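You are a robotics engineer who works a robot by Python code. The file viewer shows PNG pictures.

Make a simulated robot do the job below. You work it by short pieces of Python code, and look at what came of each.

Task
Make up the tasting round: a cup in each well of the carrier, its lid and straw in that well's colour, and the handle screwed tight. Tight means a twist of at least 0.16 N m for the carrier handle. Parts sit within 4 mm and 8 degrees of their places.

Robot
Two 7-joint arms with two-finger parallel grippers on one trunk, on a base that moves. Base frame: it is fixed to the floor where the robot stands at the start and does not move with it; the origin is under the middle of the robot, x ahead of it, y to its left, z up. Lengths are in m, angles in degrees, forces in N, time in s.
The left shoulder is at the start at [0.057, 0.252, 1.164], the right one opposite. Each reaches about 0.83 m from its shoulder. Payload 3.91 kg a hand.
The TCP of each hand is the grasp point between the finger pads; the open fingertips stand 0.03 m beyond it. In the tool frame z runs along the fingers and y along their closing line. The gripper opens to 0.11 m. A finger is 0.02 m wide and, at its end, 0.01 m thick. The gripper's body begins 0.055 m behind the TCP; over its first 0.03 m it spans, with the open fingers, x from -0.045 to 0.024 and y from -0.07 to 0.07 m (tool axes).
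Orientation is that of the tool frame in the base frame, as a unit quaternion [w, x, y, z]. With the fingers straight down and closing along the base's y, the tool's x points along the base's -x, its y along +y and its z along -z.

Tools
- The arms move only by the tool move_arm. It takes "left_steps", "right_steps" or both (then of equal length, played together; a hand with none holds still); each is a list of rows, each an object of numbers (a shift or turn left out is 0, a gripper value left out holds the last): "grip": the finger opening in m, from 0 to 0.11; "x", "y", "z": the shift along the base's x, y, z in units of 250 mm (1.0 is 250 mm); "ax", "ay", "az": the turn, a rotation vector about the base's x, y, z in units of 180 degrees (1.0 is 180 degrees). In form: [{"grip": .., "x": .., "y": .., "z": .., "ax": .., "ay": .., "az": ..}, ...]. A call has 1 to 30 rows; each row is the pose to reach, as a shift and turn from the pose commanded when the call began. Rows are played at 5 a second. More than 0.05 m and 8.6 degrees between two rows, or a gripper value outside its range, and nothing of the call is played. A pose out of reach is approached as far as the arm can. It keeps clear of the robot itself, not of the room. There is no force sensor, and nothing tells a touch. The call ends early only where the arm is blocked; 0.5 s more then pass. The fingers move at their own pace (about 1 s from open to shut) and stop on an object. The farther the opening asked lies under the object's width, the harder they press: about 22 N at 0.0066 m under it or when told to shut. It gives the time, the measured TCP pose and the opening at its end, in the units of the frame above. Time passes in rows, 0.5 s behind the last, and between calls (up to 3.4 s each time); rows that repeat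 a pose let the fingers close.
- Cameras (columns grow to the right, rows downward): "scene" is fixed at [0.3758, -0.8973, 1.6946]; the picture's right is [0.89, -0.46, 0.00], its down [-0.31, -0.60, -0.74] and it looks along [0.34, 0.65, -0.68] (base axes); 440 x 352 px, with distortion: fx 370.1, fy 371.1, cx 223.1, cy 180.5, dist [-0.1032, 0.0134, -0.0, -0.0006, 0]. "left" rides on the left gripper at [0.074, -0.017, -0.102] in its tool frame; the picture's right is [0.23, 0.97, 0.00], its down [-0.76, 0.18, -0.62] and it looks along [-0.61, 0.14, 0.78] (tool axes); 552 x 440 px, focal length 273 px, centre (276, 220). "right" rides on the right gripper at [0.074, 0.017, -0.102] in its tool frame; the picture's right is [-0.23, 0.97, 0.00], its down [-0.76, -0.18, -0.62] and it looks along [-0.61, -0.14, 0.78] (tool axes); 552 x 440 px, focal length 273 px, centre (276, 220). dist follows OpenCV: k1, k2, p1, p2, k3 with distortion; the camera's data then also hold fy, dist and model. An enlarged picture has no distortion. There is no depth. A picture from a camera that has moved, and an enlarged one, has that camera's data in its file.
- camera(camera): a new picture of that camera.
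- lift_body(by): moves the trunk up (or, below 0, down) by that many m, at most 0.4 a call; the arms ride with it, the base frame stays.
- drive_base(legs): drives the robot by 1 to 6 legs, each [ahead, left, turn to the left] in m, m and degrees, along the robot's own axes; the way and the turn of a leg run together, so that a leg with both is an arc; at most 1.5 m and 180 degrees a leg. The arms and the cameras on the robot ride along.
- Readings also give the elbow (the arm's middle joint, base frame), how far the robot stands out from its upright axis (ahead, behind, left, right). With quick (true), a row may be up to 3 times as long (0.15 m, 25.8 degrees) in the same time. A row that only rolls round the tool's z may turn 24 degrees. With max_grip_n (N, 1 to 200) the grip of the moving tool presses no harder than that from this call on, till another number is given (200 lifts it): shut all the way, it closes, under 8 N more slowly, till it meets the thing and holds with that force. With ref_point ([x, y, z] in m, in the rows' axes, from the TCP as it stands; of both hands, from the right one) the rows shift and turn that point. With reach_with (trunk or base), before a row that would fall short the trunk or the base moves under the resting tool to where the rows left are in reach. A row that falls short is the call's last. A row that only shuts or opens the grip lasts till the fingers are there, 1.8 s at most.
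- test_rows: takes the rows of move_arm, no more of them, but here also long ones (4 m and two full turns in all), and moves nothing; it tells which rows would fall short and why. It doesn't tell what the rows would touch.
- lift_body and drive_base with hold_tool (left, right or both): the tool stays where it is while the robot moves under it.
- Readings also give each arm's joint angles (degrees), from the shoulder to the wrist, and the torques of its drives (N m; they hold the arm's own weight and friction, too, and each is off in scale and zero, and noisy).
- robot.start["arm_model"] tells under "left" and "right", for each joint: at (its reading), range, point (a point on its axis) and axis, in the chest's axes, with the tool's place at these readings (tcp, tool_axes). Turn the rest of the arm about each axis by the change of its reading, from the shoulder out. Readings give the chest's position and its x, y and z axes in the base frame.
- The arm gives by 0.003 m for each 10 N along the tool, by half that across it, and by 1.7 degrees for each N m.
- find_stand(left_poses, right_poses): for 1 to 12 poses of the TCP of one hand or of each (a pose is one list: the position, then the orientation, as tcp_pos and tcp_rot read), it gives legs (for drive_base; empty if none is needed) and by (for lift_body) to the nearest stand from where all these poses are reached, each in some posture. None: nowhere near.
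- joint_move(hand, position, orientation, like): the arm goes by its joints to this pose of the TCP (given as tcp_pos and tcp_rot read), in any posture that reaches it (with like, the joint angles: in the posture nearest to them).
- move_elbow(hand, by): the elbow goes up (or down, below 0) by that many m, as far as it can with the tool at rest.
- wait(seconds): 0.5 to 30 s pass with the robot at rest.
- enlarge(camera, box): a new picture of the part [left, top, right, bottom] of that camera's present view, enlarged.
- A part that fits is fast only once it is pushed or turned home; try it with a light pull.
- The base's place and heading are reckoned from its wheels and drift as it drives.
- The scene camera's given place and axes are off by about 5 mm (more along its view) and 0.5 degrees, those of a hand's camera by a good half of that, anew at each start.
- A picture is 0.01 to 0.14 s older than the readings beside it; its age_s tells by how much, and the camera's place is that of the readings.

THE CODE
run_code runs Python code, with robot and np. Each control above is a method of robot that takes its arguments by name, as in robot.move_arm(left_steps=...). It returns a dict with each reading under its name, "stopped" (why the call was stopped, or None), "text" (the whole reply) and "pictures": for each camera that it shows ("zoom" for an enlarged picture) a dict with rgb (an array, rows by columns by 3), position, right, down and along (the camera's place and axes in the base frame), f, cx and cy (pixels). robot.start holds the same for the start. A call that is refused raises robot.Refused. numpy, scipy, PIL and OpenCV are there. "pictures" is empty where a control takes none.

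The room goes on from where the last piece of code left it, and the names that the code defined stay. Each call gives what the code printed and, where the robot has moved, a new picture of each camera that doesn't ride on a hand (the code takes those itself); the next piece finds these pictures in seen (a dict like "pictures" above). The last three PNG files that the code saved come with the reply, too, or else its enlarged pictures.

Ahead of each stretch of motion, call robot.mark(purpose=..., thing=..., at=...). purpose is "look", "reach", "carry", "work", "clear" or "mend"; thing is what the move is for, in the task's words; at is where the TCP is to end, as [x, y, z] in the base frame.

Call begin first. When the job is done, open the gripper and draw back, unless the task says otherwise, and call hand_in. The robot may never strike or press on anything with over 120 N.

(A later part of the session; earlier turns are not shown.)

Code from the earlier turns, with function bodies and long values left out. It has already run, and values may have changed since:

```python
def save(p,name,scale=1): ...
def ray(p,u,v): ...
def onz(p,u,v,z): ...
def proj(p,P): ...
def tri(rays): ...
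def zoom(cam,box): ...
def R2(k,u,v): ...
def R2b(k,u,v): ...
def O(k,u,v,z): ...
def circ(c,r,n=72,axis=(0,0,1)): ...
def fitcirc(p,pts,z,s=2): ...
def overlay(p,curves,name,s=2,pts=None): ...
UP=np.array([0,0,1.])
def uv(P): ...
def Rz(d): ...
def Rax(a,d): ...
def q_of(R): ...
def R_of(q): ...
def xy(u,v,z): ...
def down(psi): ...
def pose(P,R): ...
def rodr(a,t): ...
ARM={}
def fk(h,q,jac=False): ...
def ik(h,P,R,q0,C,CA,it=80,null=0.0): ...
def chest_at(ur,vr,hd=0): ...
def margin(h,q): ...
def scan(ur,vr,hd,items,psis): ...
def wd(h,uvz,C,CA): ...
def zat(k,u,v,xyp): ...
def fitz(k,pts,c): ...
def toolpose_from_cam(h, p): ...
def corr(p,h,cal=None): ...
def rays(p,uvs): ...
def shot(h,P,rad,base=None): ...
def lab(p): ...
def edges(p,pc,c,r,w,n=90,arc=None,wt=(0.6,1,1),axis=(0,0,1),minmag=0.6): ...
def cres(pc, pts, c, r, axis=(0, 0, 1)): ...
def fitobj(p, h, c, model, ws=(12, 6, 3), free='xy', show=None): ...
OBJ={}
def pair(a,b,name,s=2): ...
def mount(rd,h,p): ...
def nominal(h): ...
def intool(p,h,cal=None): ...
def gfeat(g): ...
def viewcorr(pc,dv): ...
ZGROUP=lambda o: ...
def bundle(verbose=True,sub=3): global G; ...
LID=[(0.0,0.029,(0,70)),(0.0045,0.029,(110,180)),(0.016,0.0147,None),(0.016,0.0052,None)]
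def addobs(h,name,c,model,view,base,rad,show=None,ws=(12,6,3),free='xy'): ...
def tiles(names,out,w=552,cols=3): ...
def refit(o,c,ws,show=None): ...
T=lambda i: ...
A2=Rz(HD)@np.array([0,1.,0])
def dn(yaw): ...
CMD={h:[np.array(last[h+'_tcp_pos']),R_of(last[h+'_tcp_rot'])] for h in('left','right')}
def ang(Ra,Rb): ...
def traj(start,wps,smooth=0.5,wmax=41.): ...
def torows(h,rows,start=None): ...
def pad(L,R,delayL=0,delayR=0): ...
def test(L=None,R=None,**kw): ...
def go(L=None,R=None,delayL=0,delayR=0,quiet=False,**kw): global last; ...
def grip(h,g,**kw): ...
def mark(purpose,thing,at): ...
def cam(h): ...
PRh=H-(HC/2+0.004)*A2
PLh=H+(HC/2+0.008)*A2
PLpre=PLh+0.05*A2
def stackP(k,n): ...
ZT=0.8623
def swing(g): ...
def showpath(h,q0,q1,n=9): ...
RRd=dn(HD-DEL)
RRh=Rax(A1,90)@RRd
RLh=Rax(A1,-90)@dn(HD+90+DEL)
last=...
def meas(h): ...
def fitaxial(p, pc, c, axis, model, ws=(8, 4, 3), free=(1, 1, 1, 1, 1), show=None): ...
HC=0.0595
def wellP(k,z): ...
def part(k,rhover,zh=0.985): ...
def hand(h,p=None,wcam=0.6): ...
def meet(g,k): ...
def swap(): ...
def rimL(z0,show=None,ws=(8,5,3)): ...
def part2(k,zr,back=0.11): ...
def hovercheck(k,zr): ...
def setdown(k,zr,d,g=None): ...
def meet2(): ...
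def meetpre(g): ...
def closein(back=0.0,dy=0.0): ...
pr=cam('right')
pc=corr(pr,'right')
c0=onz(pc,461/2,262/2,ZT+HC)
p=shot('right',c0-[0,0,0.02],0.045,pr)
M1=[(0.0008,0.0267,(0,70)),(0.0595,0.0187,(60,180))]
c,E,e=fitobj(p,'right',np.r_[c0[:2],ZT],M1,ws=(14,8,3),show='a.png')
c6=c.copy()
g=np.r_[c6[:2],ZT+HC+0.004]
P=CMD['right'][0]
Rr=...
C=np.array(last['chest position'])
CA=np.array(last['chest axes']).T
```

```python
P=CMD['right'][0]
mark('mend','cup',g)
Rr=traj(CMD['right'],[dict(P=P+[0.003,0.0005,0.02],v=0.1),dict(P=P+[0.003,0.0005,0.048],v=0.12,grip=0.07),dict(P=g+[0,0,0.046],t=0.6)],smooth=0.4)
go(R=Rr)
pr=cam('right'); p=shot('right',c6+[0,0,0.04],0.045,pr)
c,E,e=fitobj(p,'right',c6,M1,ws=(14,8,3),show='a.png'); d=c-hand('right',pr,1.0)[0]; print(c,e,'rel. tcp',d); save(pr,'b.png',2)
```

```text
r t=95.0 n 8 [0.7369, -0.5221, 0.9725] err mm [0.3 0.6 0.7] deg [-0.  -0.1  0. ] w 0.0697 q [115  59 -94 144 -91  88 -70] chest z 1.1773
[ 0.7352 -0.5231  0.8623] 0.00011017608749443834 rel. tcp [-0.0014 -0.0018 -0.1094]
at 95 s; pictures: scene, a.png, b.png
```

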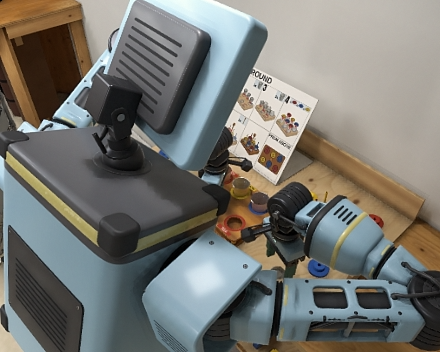

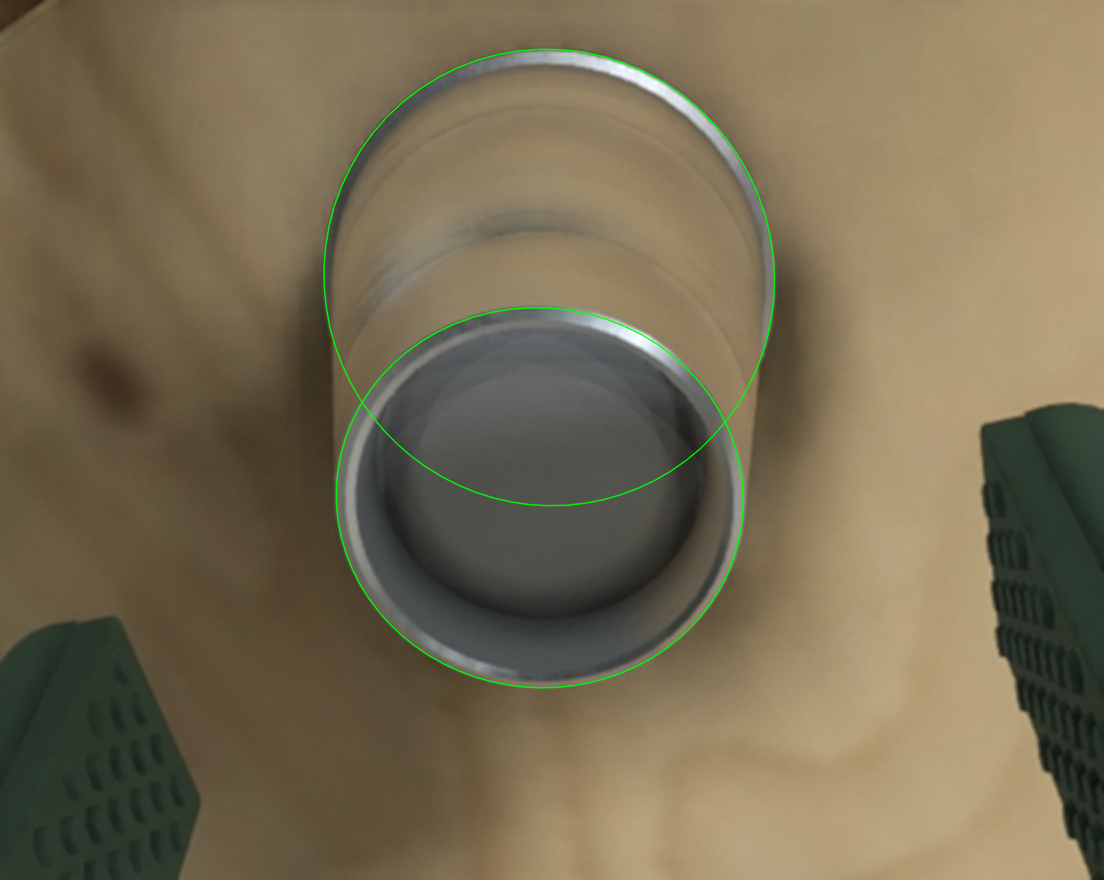

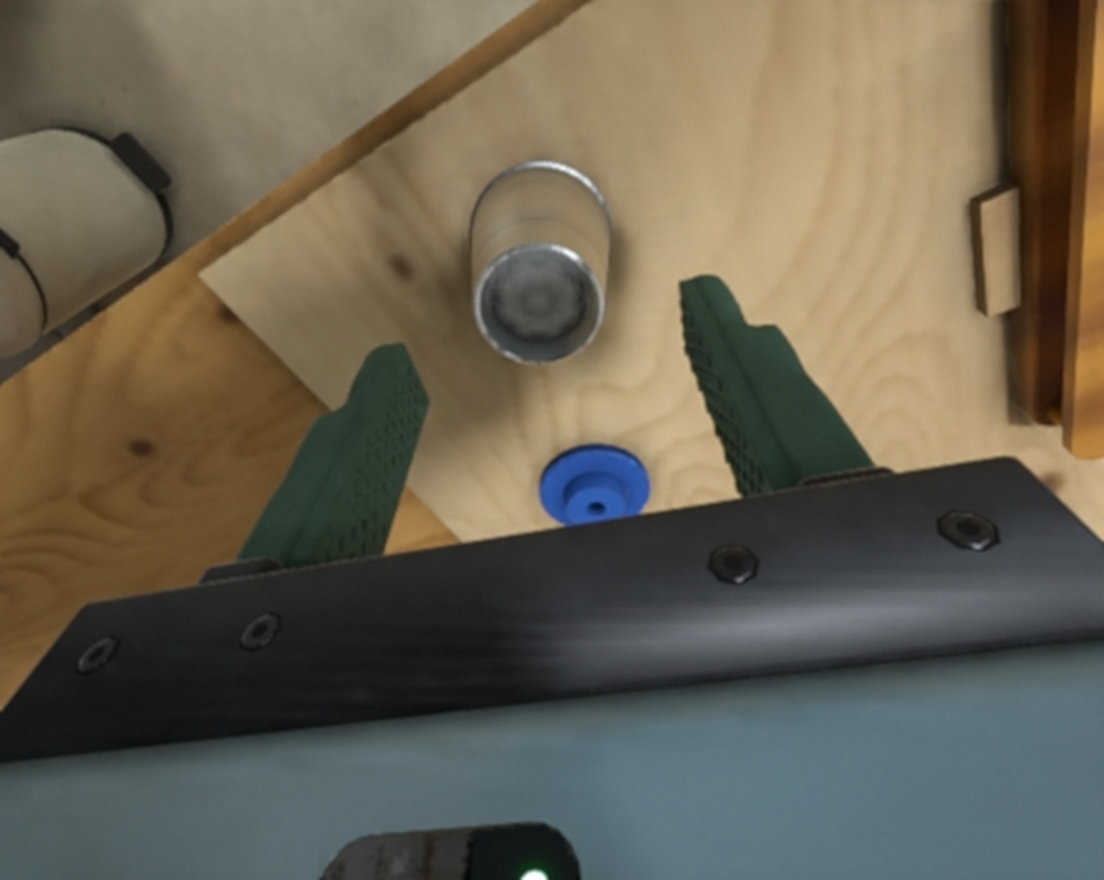

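```python
g=np.r_[CMD['right'][0][:2]+[-0.0008,-0.0014],ZT+HC+0.004]
mark('mend','cup',g)
go(R=traj(CMD['right'],[dict(P=g,v=0.08)],smooth=0.4))
pr=cam('right'); p=shot('right',c6+[0,0,0.04],0.045,pr)
c,E,e=fitobj(p,'right',np.r_[g[:2],ZT],M1,ws=(14,8,3),show='a.png'); d=c-hand('right',pr,1.0)[0]; print(c,e,'rel. tcp',d)
assert np.linalg.norm(d[:2])<0.004 and e<0.0003
grip('right',0.0,max_grip_n=12); save(cam('right'),'b.png',2)
```

```text
r t=96.3 n 5 [0.7351, -0.524, 0.9252] err mm [-0.7  0.1 -0.6] deg [-0.  -0.1  0. ] w 0.0697 q [ 111   59 -100  144 -101   84  -70] chest z 1.1747
[ 0.7368 -0.5234  0.8623] 0.00019322805278051752 rel. tcp [ 0.0008 -0.0002 -0.0634]
r t=98.1 n 1 [0.735, -0.5239, 0.9253] err mm [-0.8  0.2 -0.5] deg [-0.  -0.1  0. ] w 0.042 q [ 111   59 -100  144 -101   84  -70] chest z 1.1747
at 98 s; pictures: scene, a.png, b.png
```

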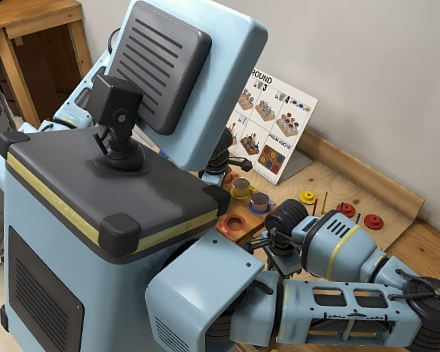

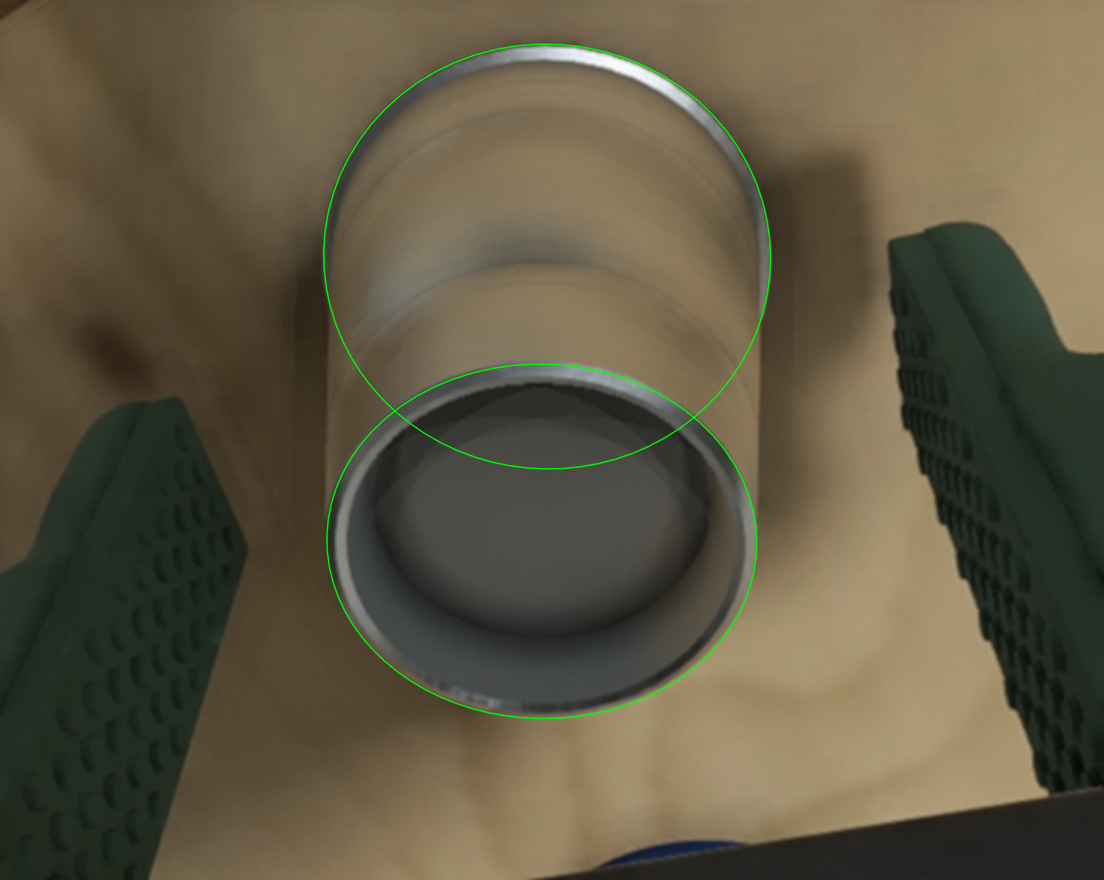

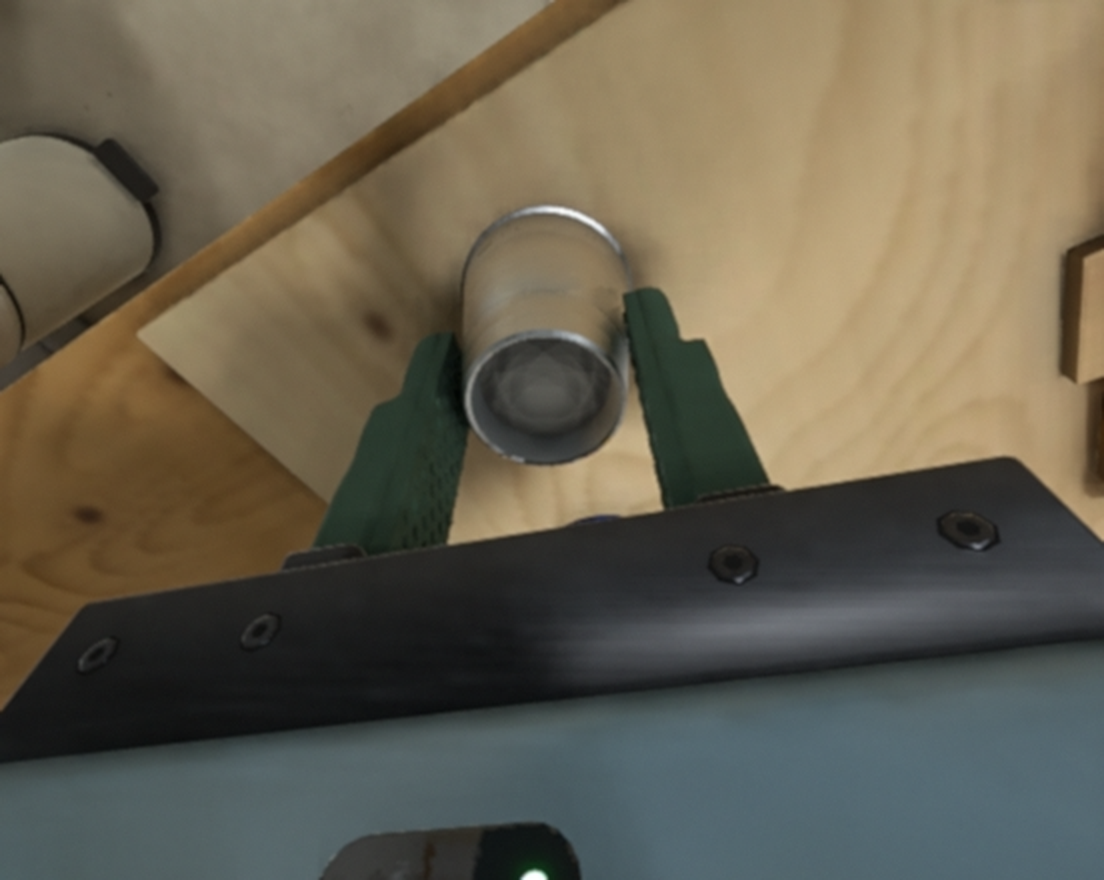

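```python
g=CMD['right'][0].copy()
up=np.r_[g[:2]+[0.02,0.02],1.025]
tR=0.012/0.07+np.linalg.norm(up-g)/0.16+90/41
Rr=traj(CMD['right'],[dict(P=g+[0,0,0.012],v=0.07),dict(P=up,v=0.16),dict(P=PRh,R=RRh)])
PL=CMD['left'][0]; t1=(1.005-PL[2])/0.11
Lr=traj(CMD['left'],[dict(P=np.r_[PL[:2],1.005],v=0.11),dict(P=PLpre,R=RLh,t=tR-t1),dict(P=PLh,v=0.08)])
r=test(Lr,Rr); assert 'every row' in r['text']
mark('carry','cup',PRh); go(Lr,Rr)
c=rimL(0.0115,'a.png',ws=(12,6,3)); assert np.linalg.norm(c[:2])<0.003 and 0.007<c[2]<0.015
swap()
ZL=ZT+0.0072+0.0297
def lidP(k,z=None): return np.r_[OBJ['lid_'+k][:2],ZL if z is None else z]
Lr,_=part('nr',PRh)
Rr=traj(CMD['right'],[dict(P=PRh-0.028*A2,v=0.08),dict(P=lidP('bR',1.0),R=RRd,grip=0.064),dict(P=lidP('bR',0.945),v=0.12,grip=0.05)])
r=test(Lr,Rr); assert 'every row' in r['text']
mark('carry','cup',wellP('nr',0.947)); go(Lr,Rr)
c,d=hovercheck('nr',0.0115)
pr=cam('right'); 
s2=addobs('right','lid_bR',OBJ['lid_bR'],LID,'R6',pr,0.04,'b.png',ws=(10,5,3)); print(hand('right',pr,1.0)[0]-s2)
```

```text
21 rows; every row is in reach
l t=102.6 n 21 [0.7294, -0.2504, 1.0803] err mm [0.4 0.5 0.3] deg [-0.  -0.  -0.1] w 0.0716 q [ 88  53 -77 123 -21  22 -60] chest z 1.1755
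r t=102.6 n 21 [0.7571, -0.3187, 1.0793] err mm [ 1.7 -0.3 -0.7] deg [0.  0.2 0. ] w 0.0418 q [  74   50  -61  123  -43   27 -131] chest z 1.1755
rim in left tool [-0.0015 -0.0019  0.0129] 0.1
l t=104.0 n 1 [0.7291, -0.2499, 1.0801] err mm [0.1 1.  0.1] deg [-0.  -0.  -0.1] w 0.0518 q [ 88  53 -77 123 -21  22 -60] chest z 1.1755
r t=104.6 n 1 [0.7568, -0.3187, 1.0793] err mm [ 1.4 -0.3 -0.7] deg [0.  0.2 0. ] w 0.0639 q [  74   50  -61  123  -43   27 -131] chest z 1.1755
18 rows; every row is in reach
l t=108.7 n 18 [0.732, -0.3162, 0.9841] err mm [-0.2  2.1 -0.9] deg [-0.1 -0.1  0.1] w 0.0516 q [ 147    0 -122  107  -60   54   22] chest z 1.1786
r t=108.7 n 18 [0.867, -0.5358, 0.9448] err mm [ 0.4  0.5 -0.2] deg [-0.1 -0.1  0.2] w 0.0504 q [105  61 -86 120 -96  89 -96] chest z 1.1786
rim in left tool [-0.0016 -0.0005  0.0133] 0.13
well seen - stored mm [-0.9  0.3  0. ] tcp - well [ 1.3  0.4 87.9]
right lid_bR [ 0.8664 -0.5367  0.8622] [35, 35, 90, 85] 0.09
[ 0.0006 -0.0002  0.0836]
at 109 s; pictures: scene, a.png, c.png, b.png
```

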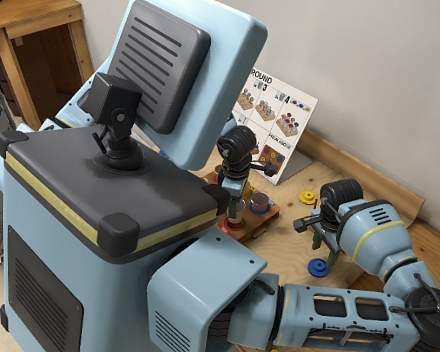

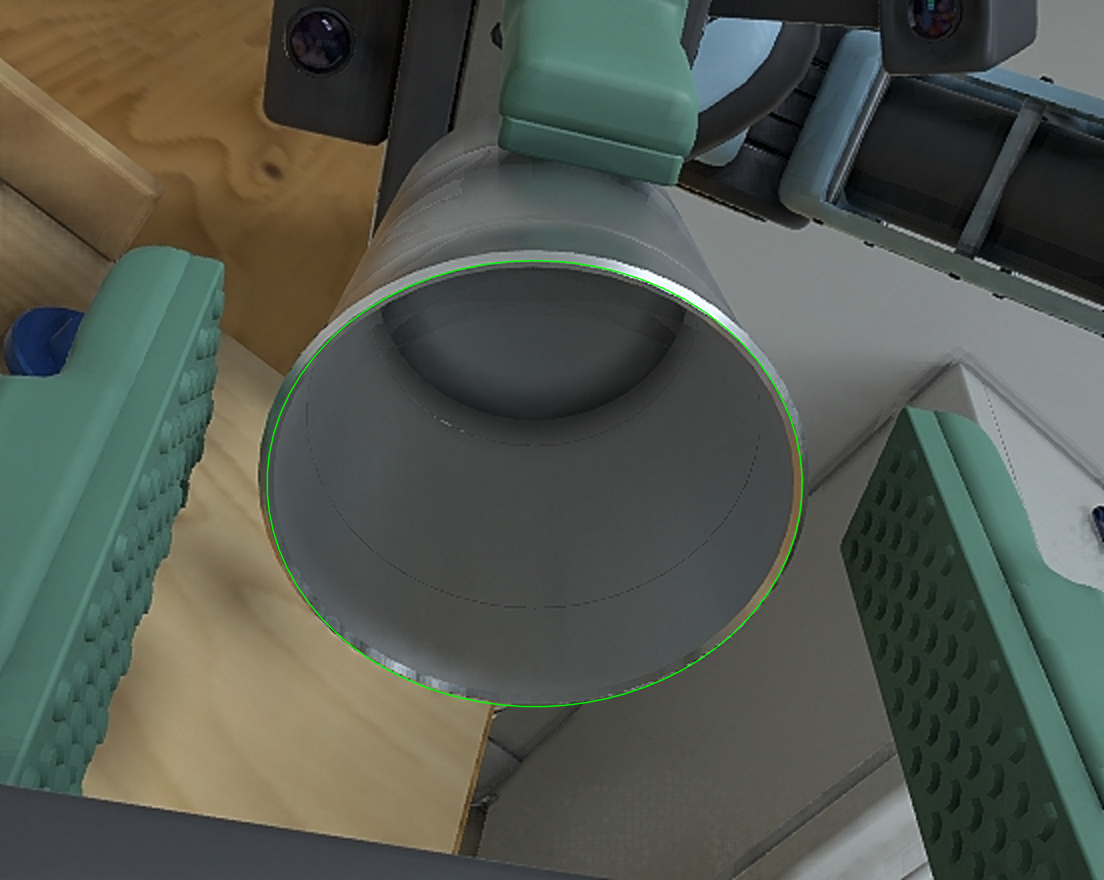

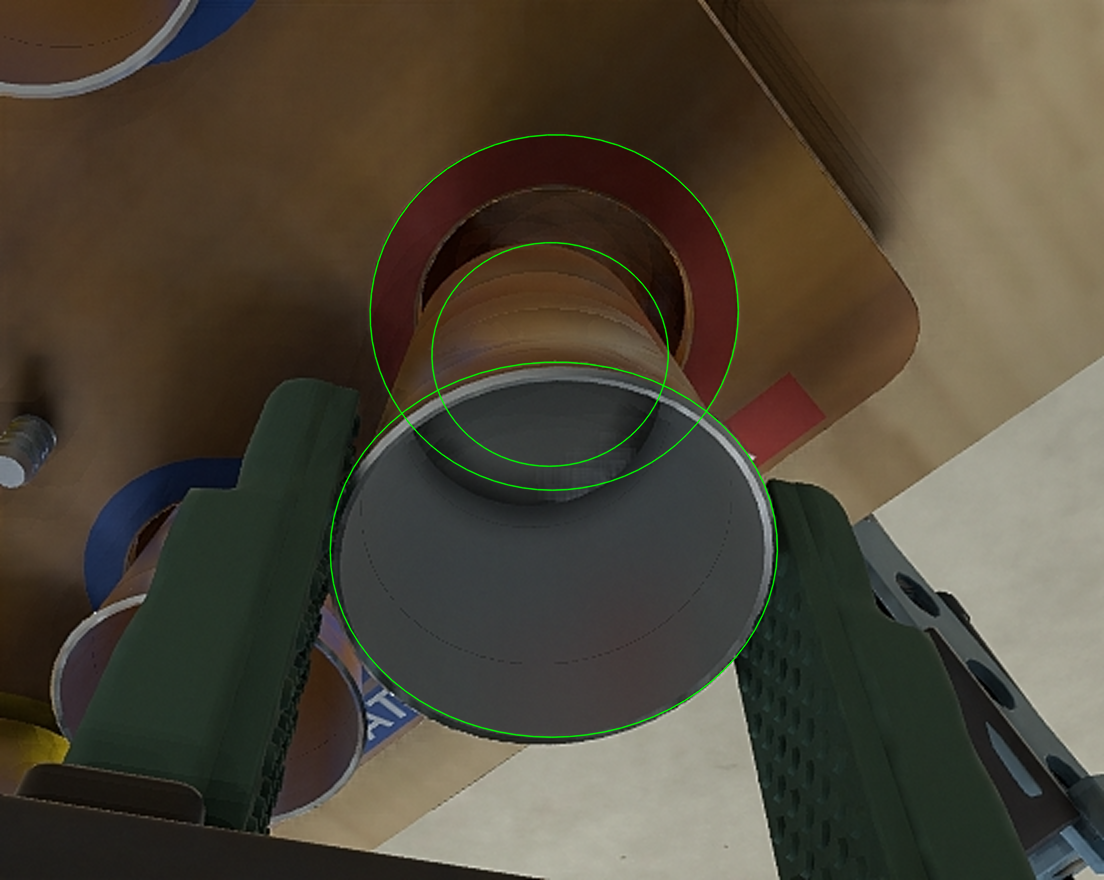

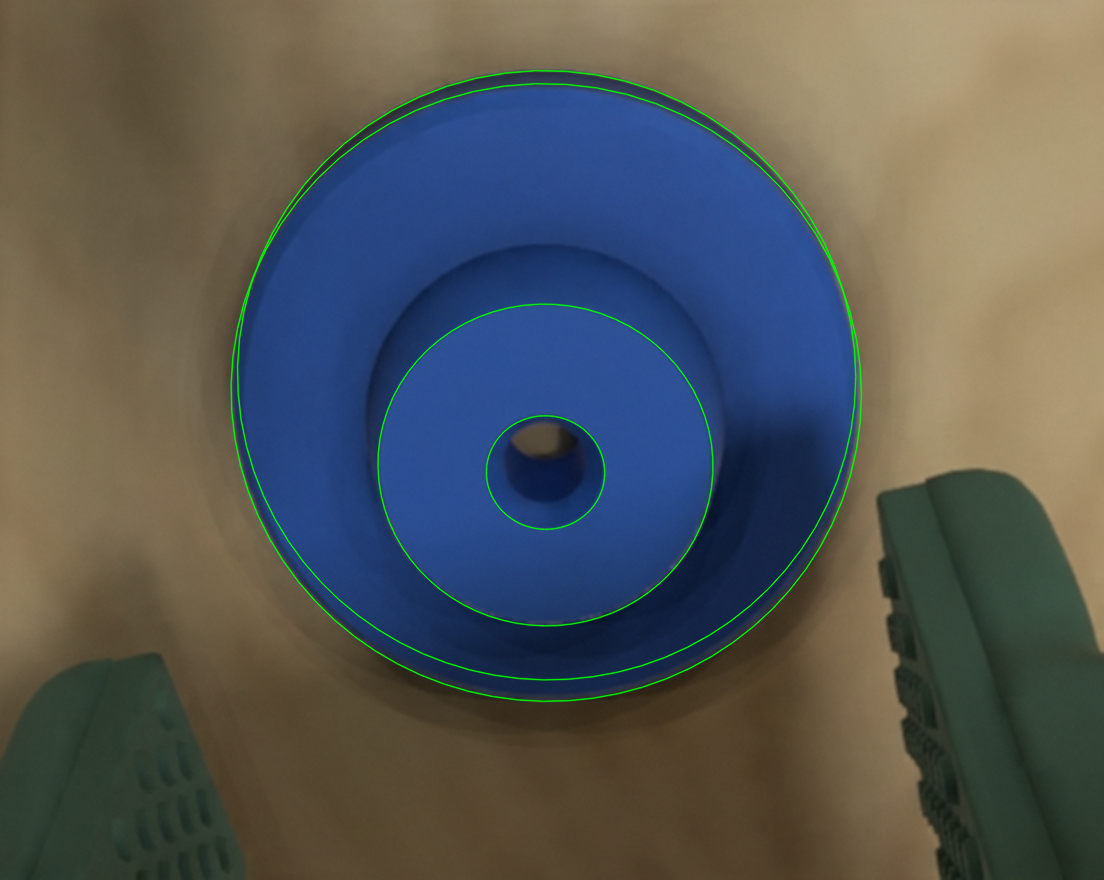

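```python
def lid_in_tool(h,z0=0.0369,show=None,free=(1,1,1,0,0),ws=(10,5,3)):
    # lid origin = underside centre; axis points back up the tool
    pb=cam(h); P,R,_=hand(h,pb,1.0); p=shot(h,P+(z0-0.008)*R[:,2],0.036,pb)
    M=[(0.0,0.029,(0,50)),(0.0045,0.029,(135,180)),(0.016,0.0146,(0,55)),(0.016,0.0146,(125,180)),(0.016,0.0051,None)]
    c,a,e=fitaxial(p,intool(p,h),[0,0,z0],[0,0,-1],M,ws=ws,free=free,show=show); print(h,'lid in tool mm',(c*1e3).round(1),'axis',a.round(3),round(e*1e3,2)); return c,a,e
tgt=np.r_[CMD['left'][0][:2]+[-0.0015,-0.002],0.936+0.0125]
gl=np.r_[CMD['right'][0][:2]+[-0.0004,0.0],ZL]
mark('carry','cup',tgt)
go(traj(CMD['left'],[dict(P=tgt+[0,0,0.022],v=0.06),dict(P=tgt,v=0.04)],smooth=0.4),traj(CMD['right'],[dict(P=gl+[0,0,0.012],v=0.09),dict(P=gl,v=0.04)],smooth=0.4))
rimL(0.0125); c,a,e=lid_in_tool('right',show='a.png')
assert np.linalg.norm(c[:2])<0.003 and e<0.0004
go([[*CMD['left'],0.072]],[[*CMD['right'],0.0]],max_grip_n=15)
pl=cam('left'); p=shot('left',wellP('nr',0.92),0.045,pl)
c,a,e=fitaxial(p,corr(p,'left'),wellP('nr',0.936),[0,0,1],[(0,0.0264,None)],ws=(10,6,3),free=(1,1,1,0,0),show='c.png'); print('rim',c,'off well mm',((c-OBJ['w_nr'])*1e3).round(1),round(e*1e3,2)); OBJ['cup_nr']=c
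c,a,e=lid_in_tool('right',show='b.png')
```

```text
l t=110.2 n 6 [0.7301, -0.3187, 0.9467] err mm [-0.6  1.6 -1.8] deg [-0.1 -0.1  0.1] w 0.0516 q [ 144   -2 -126  107  -64   50   25] chest z 1.1786
r t=110.2 n 6 [0.8661, -0.5361, 0.9015] err mm [-0.1  0.2  2.3] deg [0.  0.  0.2] w 0.0504 q [ 100   60  -88  119 -101   84  -96] chest z 1.1786
rim in left tool [0.0002 0.0001 0.0113] 0.21
right lid in tool mm [-0.1 -0.2 38.2] axis [ 0.  0. -1.] 0.05
l t=111.4 n 1 [0.7301, -0.3187, 0.9467] err mm [-0.6  1.6 -1.8] deg [-0.1 -0.1  0.1] w 0.0724 q [ 144   -2 -126  107  -64   50   25] chest z 1.1786
r t=111.4 n 1 [0.8661, -0.5361, 0.9013] err mm [-0.1  0.2  2.1] deg [0.  0.  0.2] w 0.0297 q [ 100   60  -88  119 -101   84  -96] chest z 1.1786
rim [ 0.7326 -0.3167  0.9373] off well mm [ 0.4  1.5 39.6] 0.04
right lid in tool mm [-0.1 -0.2 38. ] axis [ 0.  0. -1.] 0.07
at 111 s; pictures: scene, a.png, c.png, b.png
```

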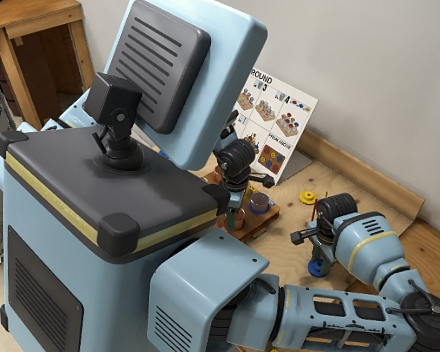

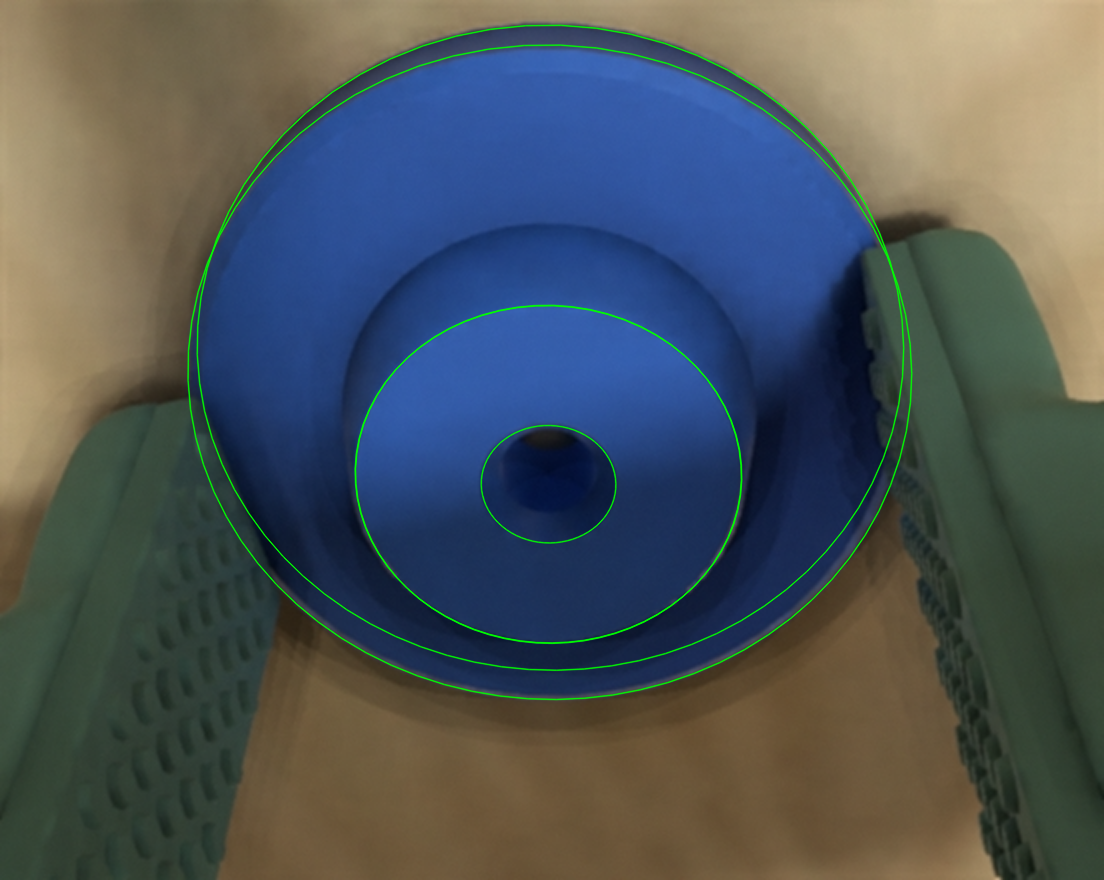

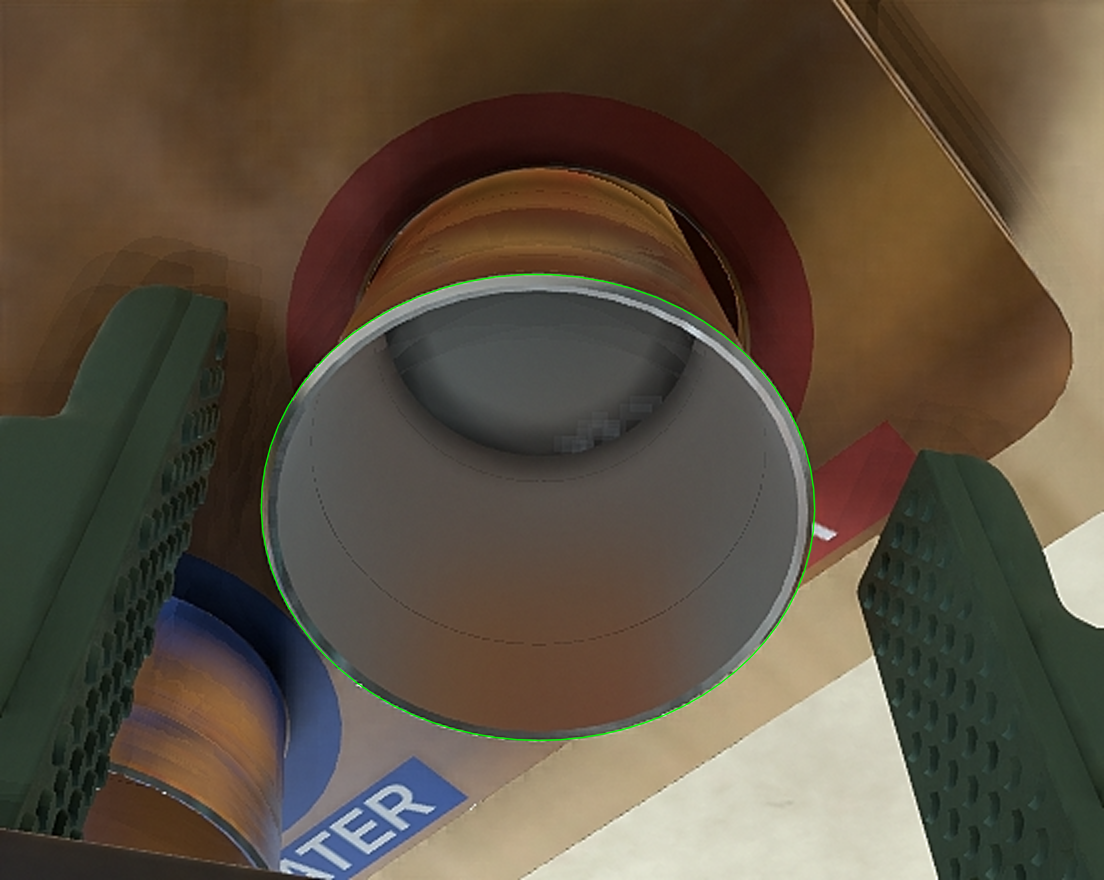

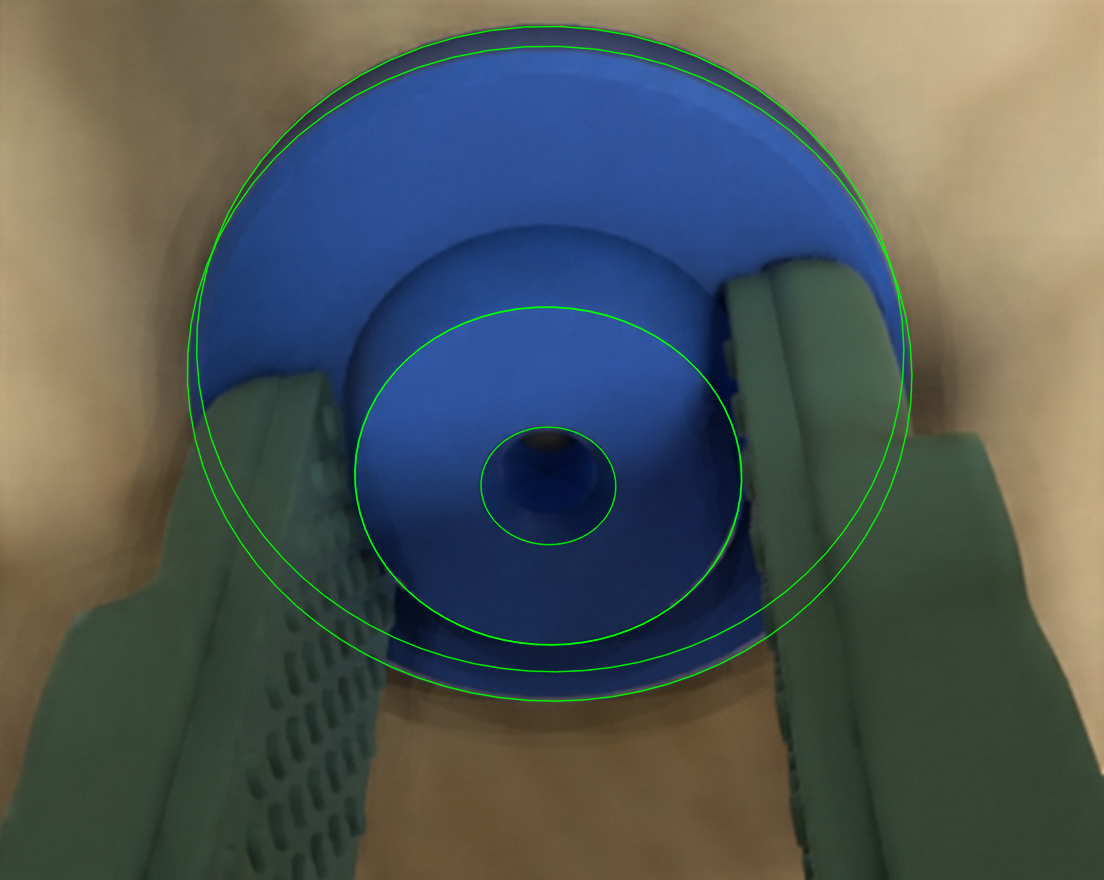

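```python
def cupP(k,z): return np.r_[OBJ['cup_'+k][:2],z]
RRw=dn(-25)
PL=CMD['left'][0]; PR=CMD['right'][0]
Lr=traj(CMD['left'],[dict(P=np.r_[PL[:2],1.01],v=0.13),dict(P=lidP('yL',1.0),R=dn(110),grip=0.05),dict(P=lidP('yL',0.945),v=0.12)])
Rr=traj(CMD['right'],[dict(P=PR+[0,0,0.015],v=0.06),dict(P=np.r_[PR[:2]+[-0.01,0.03],1.015],v=0.15),dict(P=cupP('fb',1.02),R=RRw,v=0.17)])
r=test(Lr,Rr); assert 'every row' in r['text']
mark('carry','blue lid',cupP('fb',0.971)); go(Lr,Rr)
cl,a,e=lid_in_tool('right',z0=0.038,free=(1,1,1,1,1))
def cupcheck(h,k,show='a.png',arc=(0,60)):
    pb=cam(h); P,R,_=hand(h,pb,1.0); p=shot(h,cupP(k,0.94),0.055,pb)
    c,E,e=fitobj(p,h,cupP(k,0.9365),[(0,0.0265,arc)],ws=(8,4,3))
    w,E2,e2=fitobj(p,h,OBJ['w_'+k],[(0,0.031,(0,60))],ws=(8,4,3))
    overlay(corr(p,h),[circ(c,0.0265),circ(w,0.031)],show)
    print('cup seen - stored',((c-cupP(k,0.9365))*1e3).round(1),len(E[0]),round(e*1e3,2),'well seen - stored',((w-OBJ['w_'+k])*1e3).round(1),len(E2[0]),'cup - tcp',((c-P)*1e3).round(1),'cup - well',((c-w)*1e3).round(1),'tilt',np.degrees(R[:2,2]).round(2))
    return c,P,R
c,P,R=cupcheck('right','fb'); save(cam('right'),'b.png',2)
pl=cam('left'); s2=addobs('left','lid_yL',OBJ['lid_yL'],LID,'L7',pl,0.04,'c.png',ws=(10,5,3)); print(hand('left',pl,1.0)[0]-s2)
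```

```text
14 rows; every row is in reach
l t=114.7 n 14 [0.6328, -0.0302, 0.944] err mm [-1.4  1.6 -1. ] deg [ 0.1 -0.1  0. ] w 0.0499 q [ 132   59 -122  126  -91   72  -27] chest z 1.1865
r t=114.7 n 14 [0.8263, -0.3006, 1.0218] err mm [ 0.6 -0.9  1.8] deg [ 0.1 -0.  -0.1] w 0.0297 q [112  20 -84  97 -89  95 -57] chest z 1.1865
right lid in tool mm [ 0.2 -0.2 37.5] axis [-0.01   0.001 -1.   ] 0.06
cup seen - stored [-0.8  1.5  0. ] 30 0.02 well seen - stored [0.1 0.6 0. ] 30 cup - tcp [ -2.4   1.1 -84.5] cup - well [-1.2 -0.7 38.7] tilt [-0.05  0.2 ]
left lid_yL [ 0.6338 -0.0306  0.8622] [33, 35, 90, 82] 0.06
[0.0002 0.0001 0.0835]
at 115 s; pictures: scene, a.png, b.png, c.png
```

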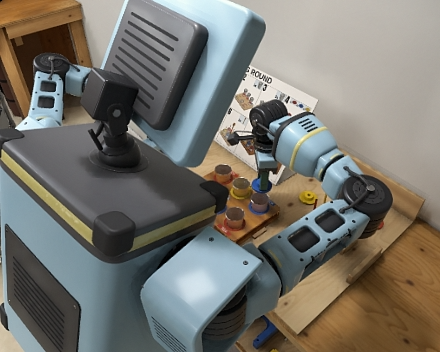

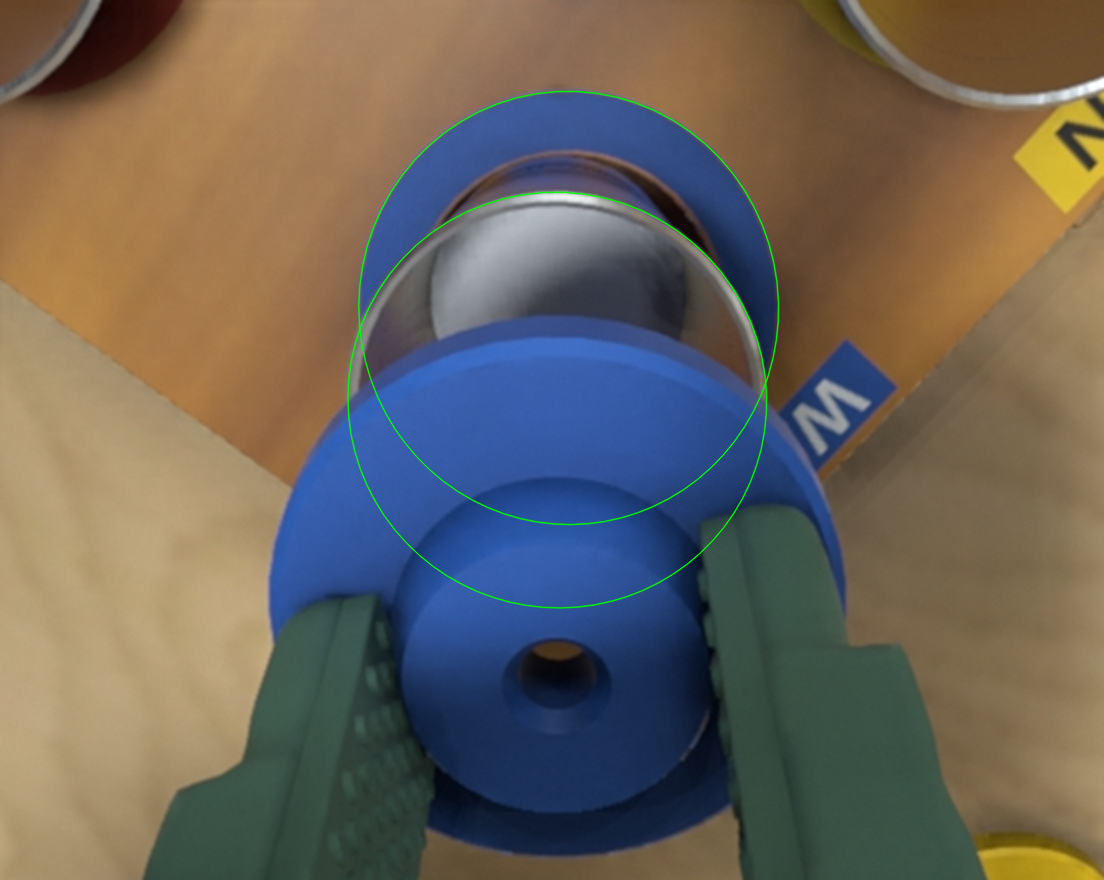

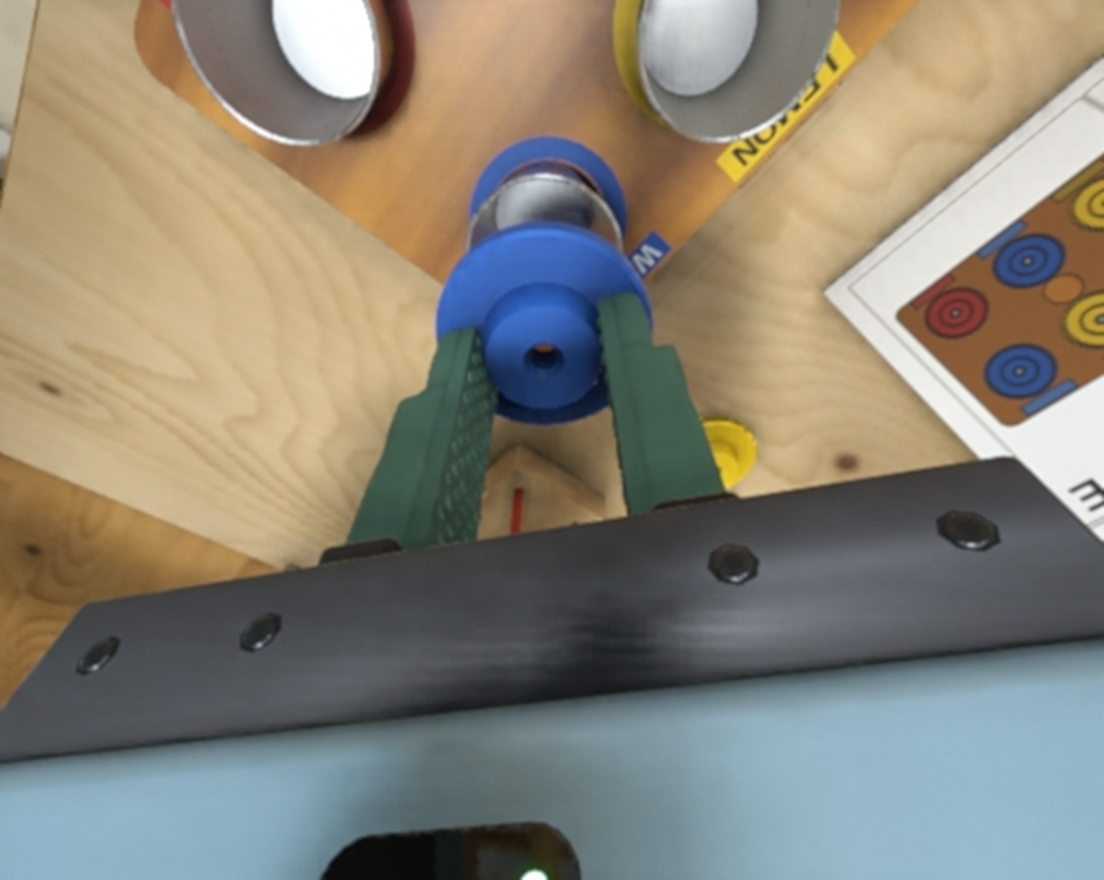

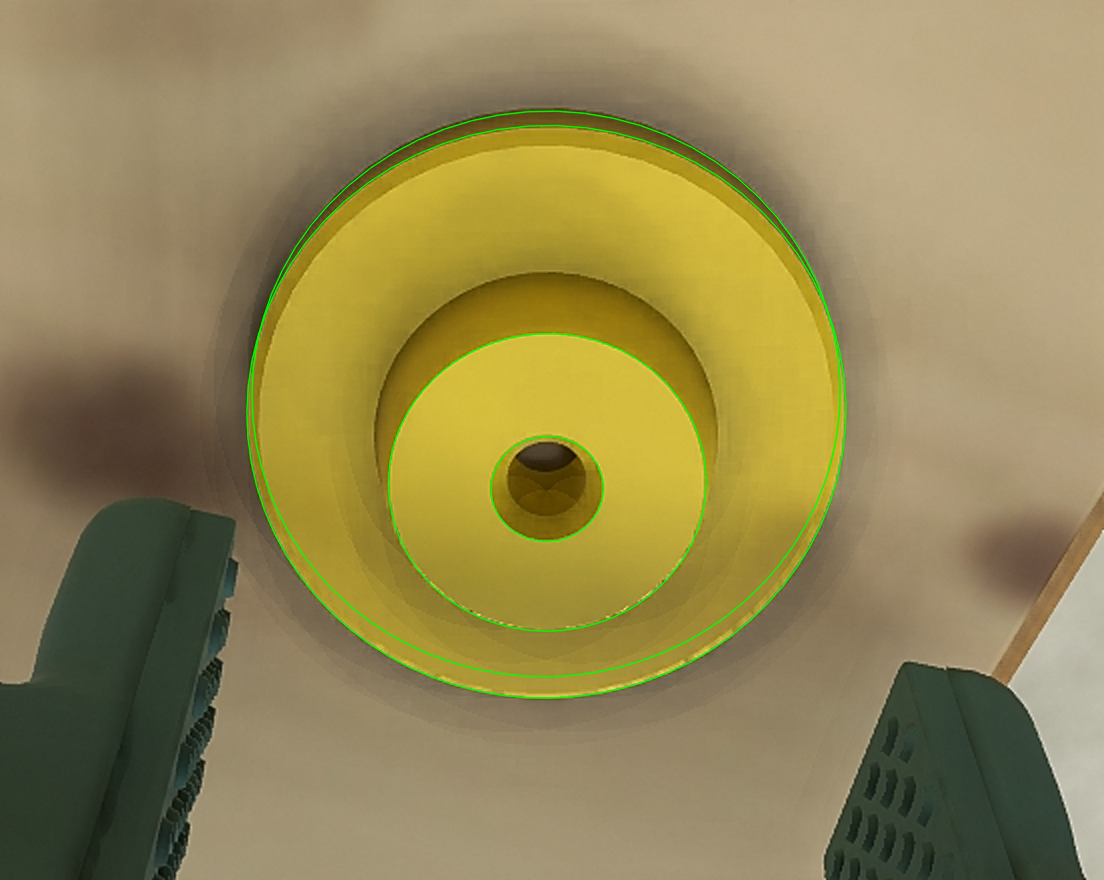

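```python
CW={'fb':np.array([-0.0012,-0.0007])}
def lowcheck(h,k,cl,show='a.png'):
    pb=cam(h); P,R,_=hand(h,pb,1.0); p=shot(h,cupP(k,0.925),0.045,pb)
    w,E2,e2=fitobj(p,h,OBJ['w_'+k],[(0,0.031,(0,55))],ws=(10,4,3),show=show)
    lid=P+R@cl; d=w[:2]+CW[k]-lid[:2]
    print('cup - lid mm',(d*1e3).round(1),'lid z',lid[2].round(4),len(E2[0]),round(e2*1e3,2),'well seen - stored',((w-OBJ['w_'+k])*1e3).round(1),'tilt',np.degrees(R[:2,2]).round(2)); return d,lid
cl=np.array([0,-0.0002,0.038])
tR=np.r_[CMD['right'][0][:2]+[-0.0021,0.0011],0.9785]; gl=np.r_[CMD['left'][0][:2],ZL-0.0003]
mark('carry','blue lid',np.r_[tR[:2],0.971])
go(traj(CMD['left'],[dict(P=gl+[0,0,0.012],v=0.09),dict(P=gl,v=0.04)],smooth=0.4),traj(CMD['right'],[dict(P=tR+[0,0,0.012],v=0.09),dict(P=tR,v=0.04)],smooth=0.4))
d,lid=lowcheck('right','fb',cl); tq0=np.array(last['right_joint torques']); print(tq0)
c,a,e=lid_in_tool('left',show='b.png')
```

```text
l t=116.1 n 6 [0.6328, -0.0314, 0.8986] err mm [-1.4  0.4 -0.3] deg [ 0.1 -0.1  0. ] w 0.0499 q [ 126   58 -124  124  -97   68  -26] chest z 1.1866
r t=116.1 n 6 [0.825, -0.2987, 0.98] err mm [ 1.4 -0.1  1.5] deg [ 0.1 -0.  -0.1] w 0.0297 q [108  20 -87  97 -93  92 -56] chest z 1.1866
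cup - lid mm [ 0.2 -0.3] lid z 0.9413 28 0.01 well seen - stored [0.4 0.4 0. ] tilt [0.01 0.2 ]
[17.2  -0.62  8.1   1.95  0.11  0.07  0.05]
left lid in tool mm [ 0.4  0.7 37.5] axis [ 0.  0. -1.] 0.06
at 116 s; pictures: scene, a.png, b.png
```

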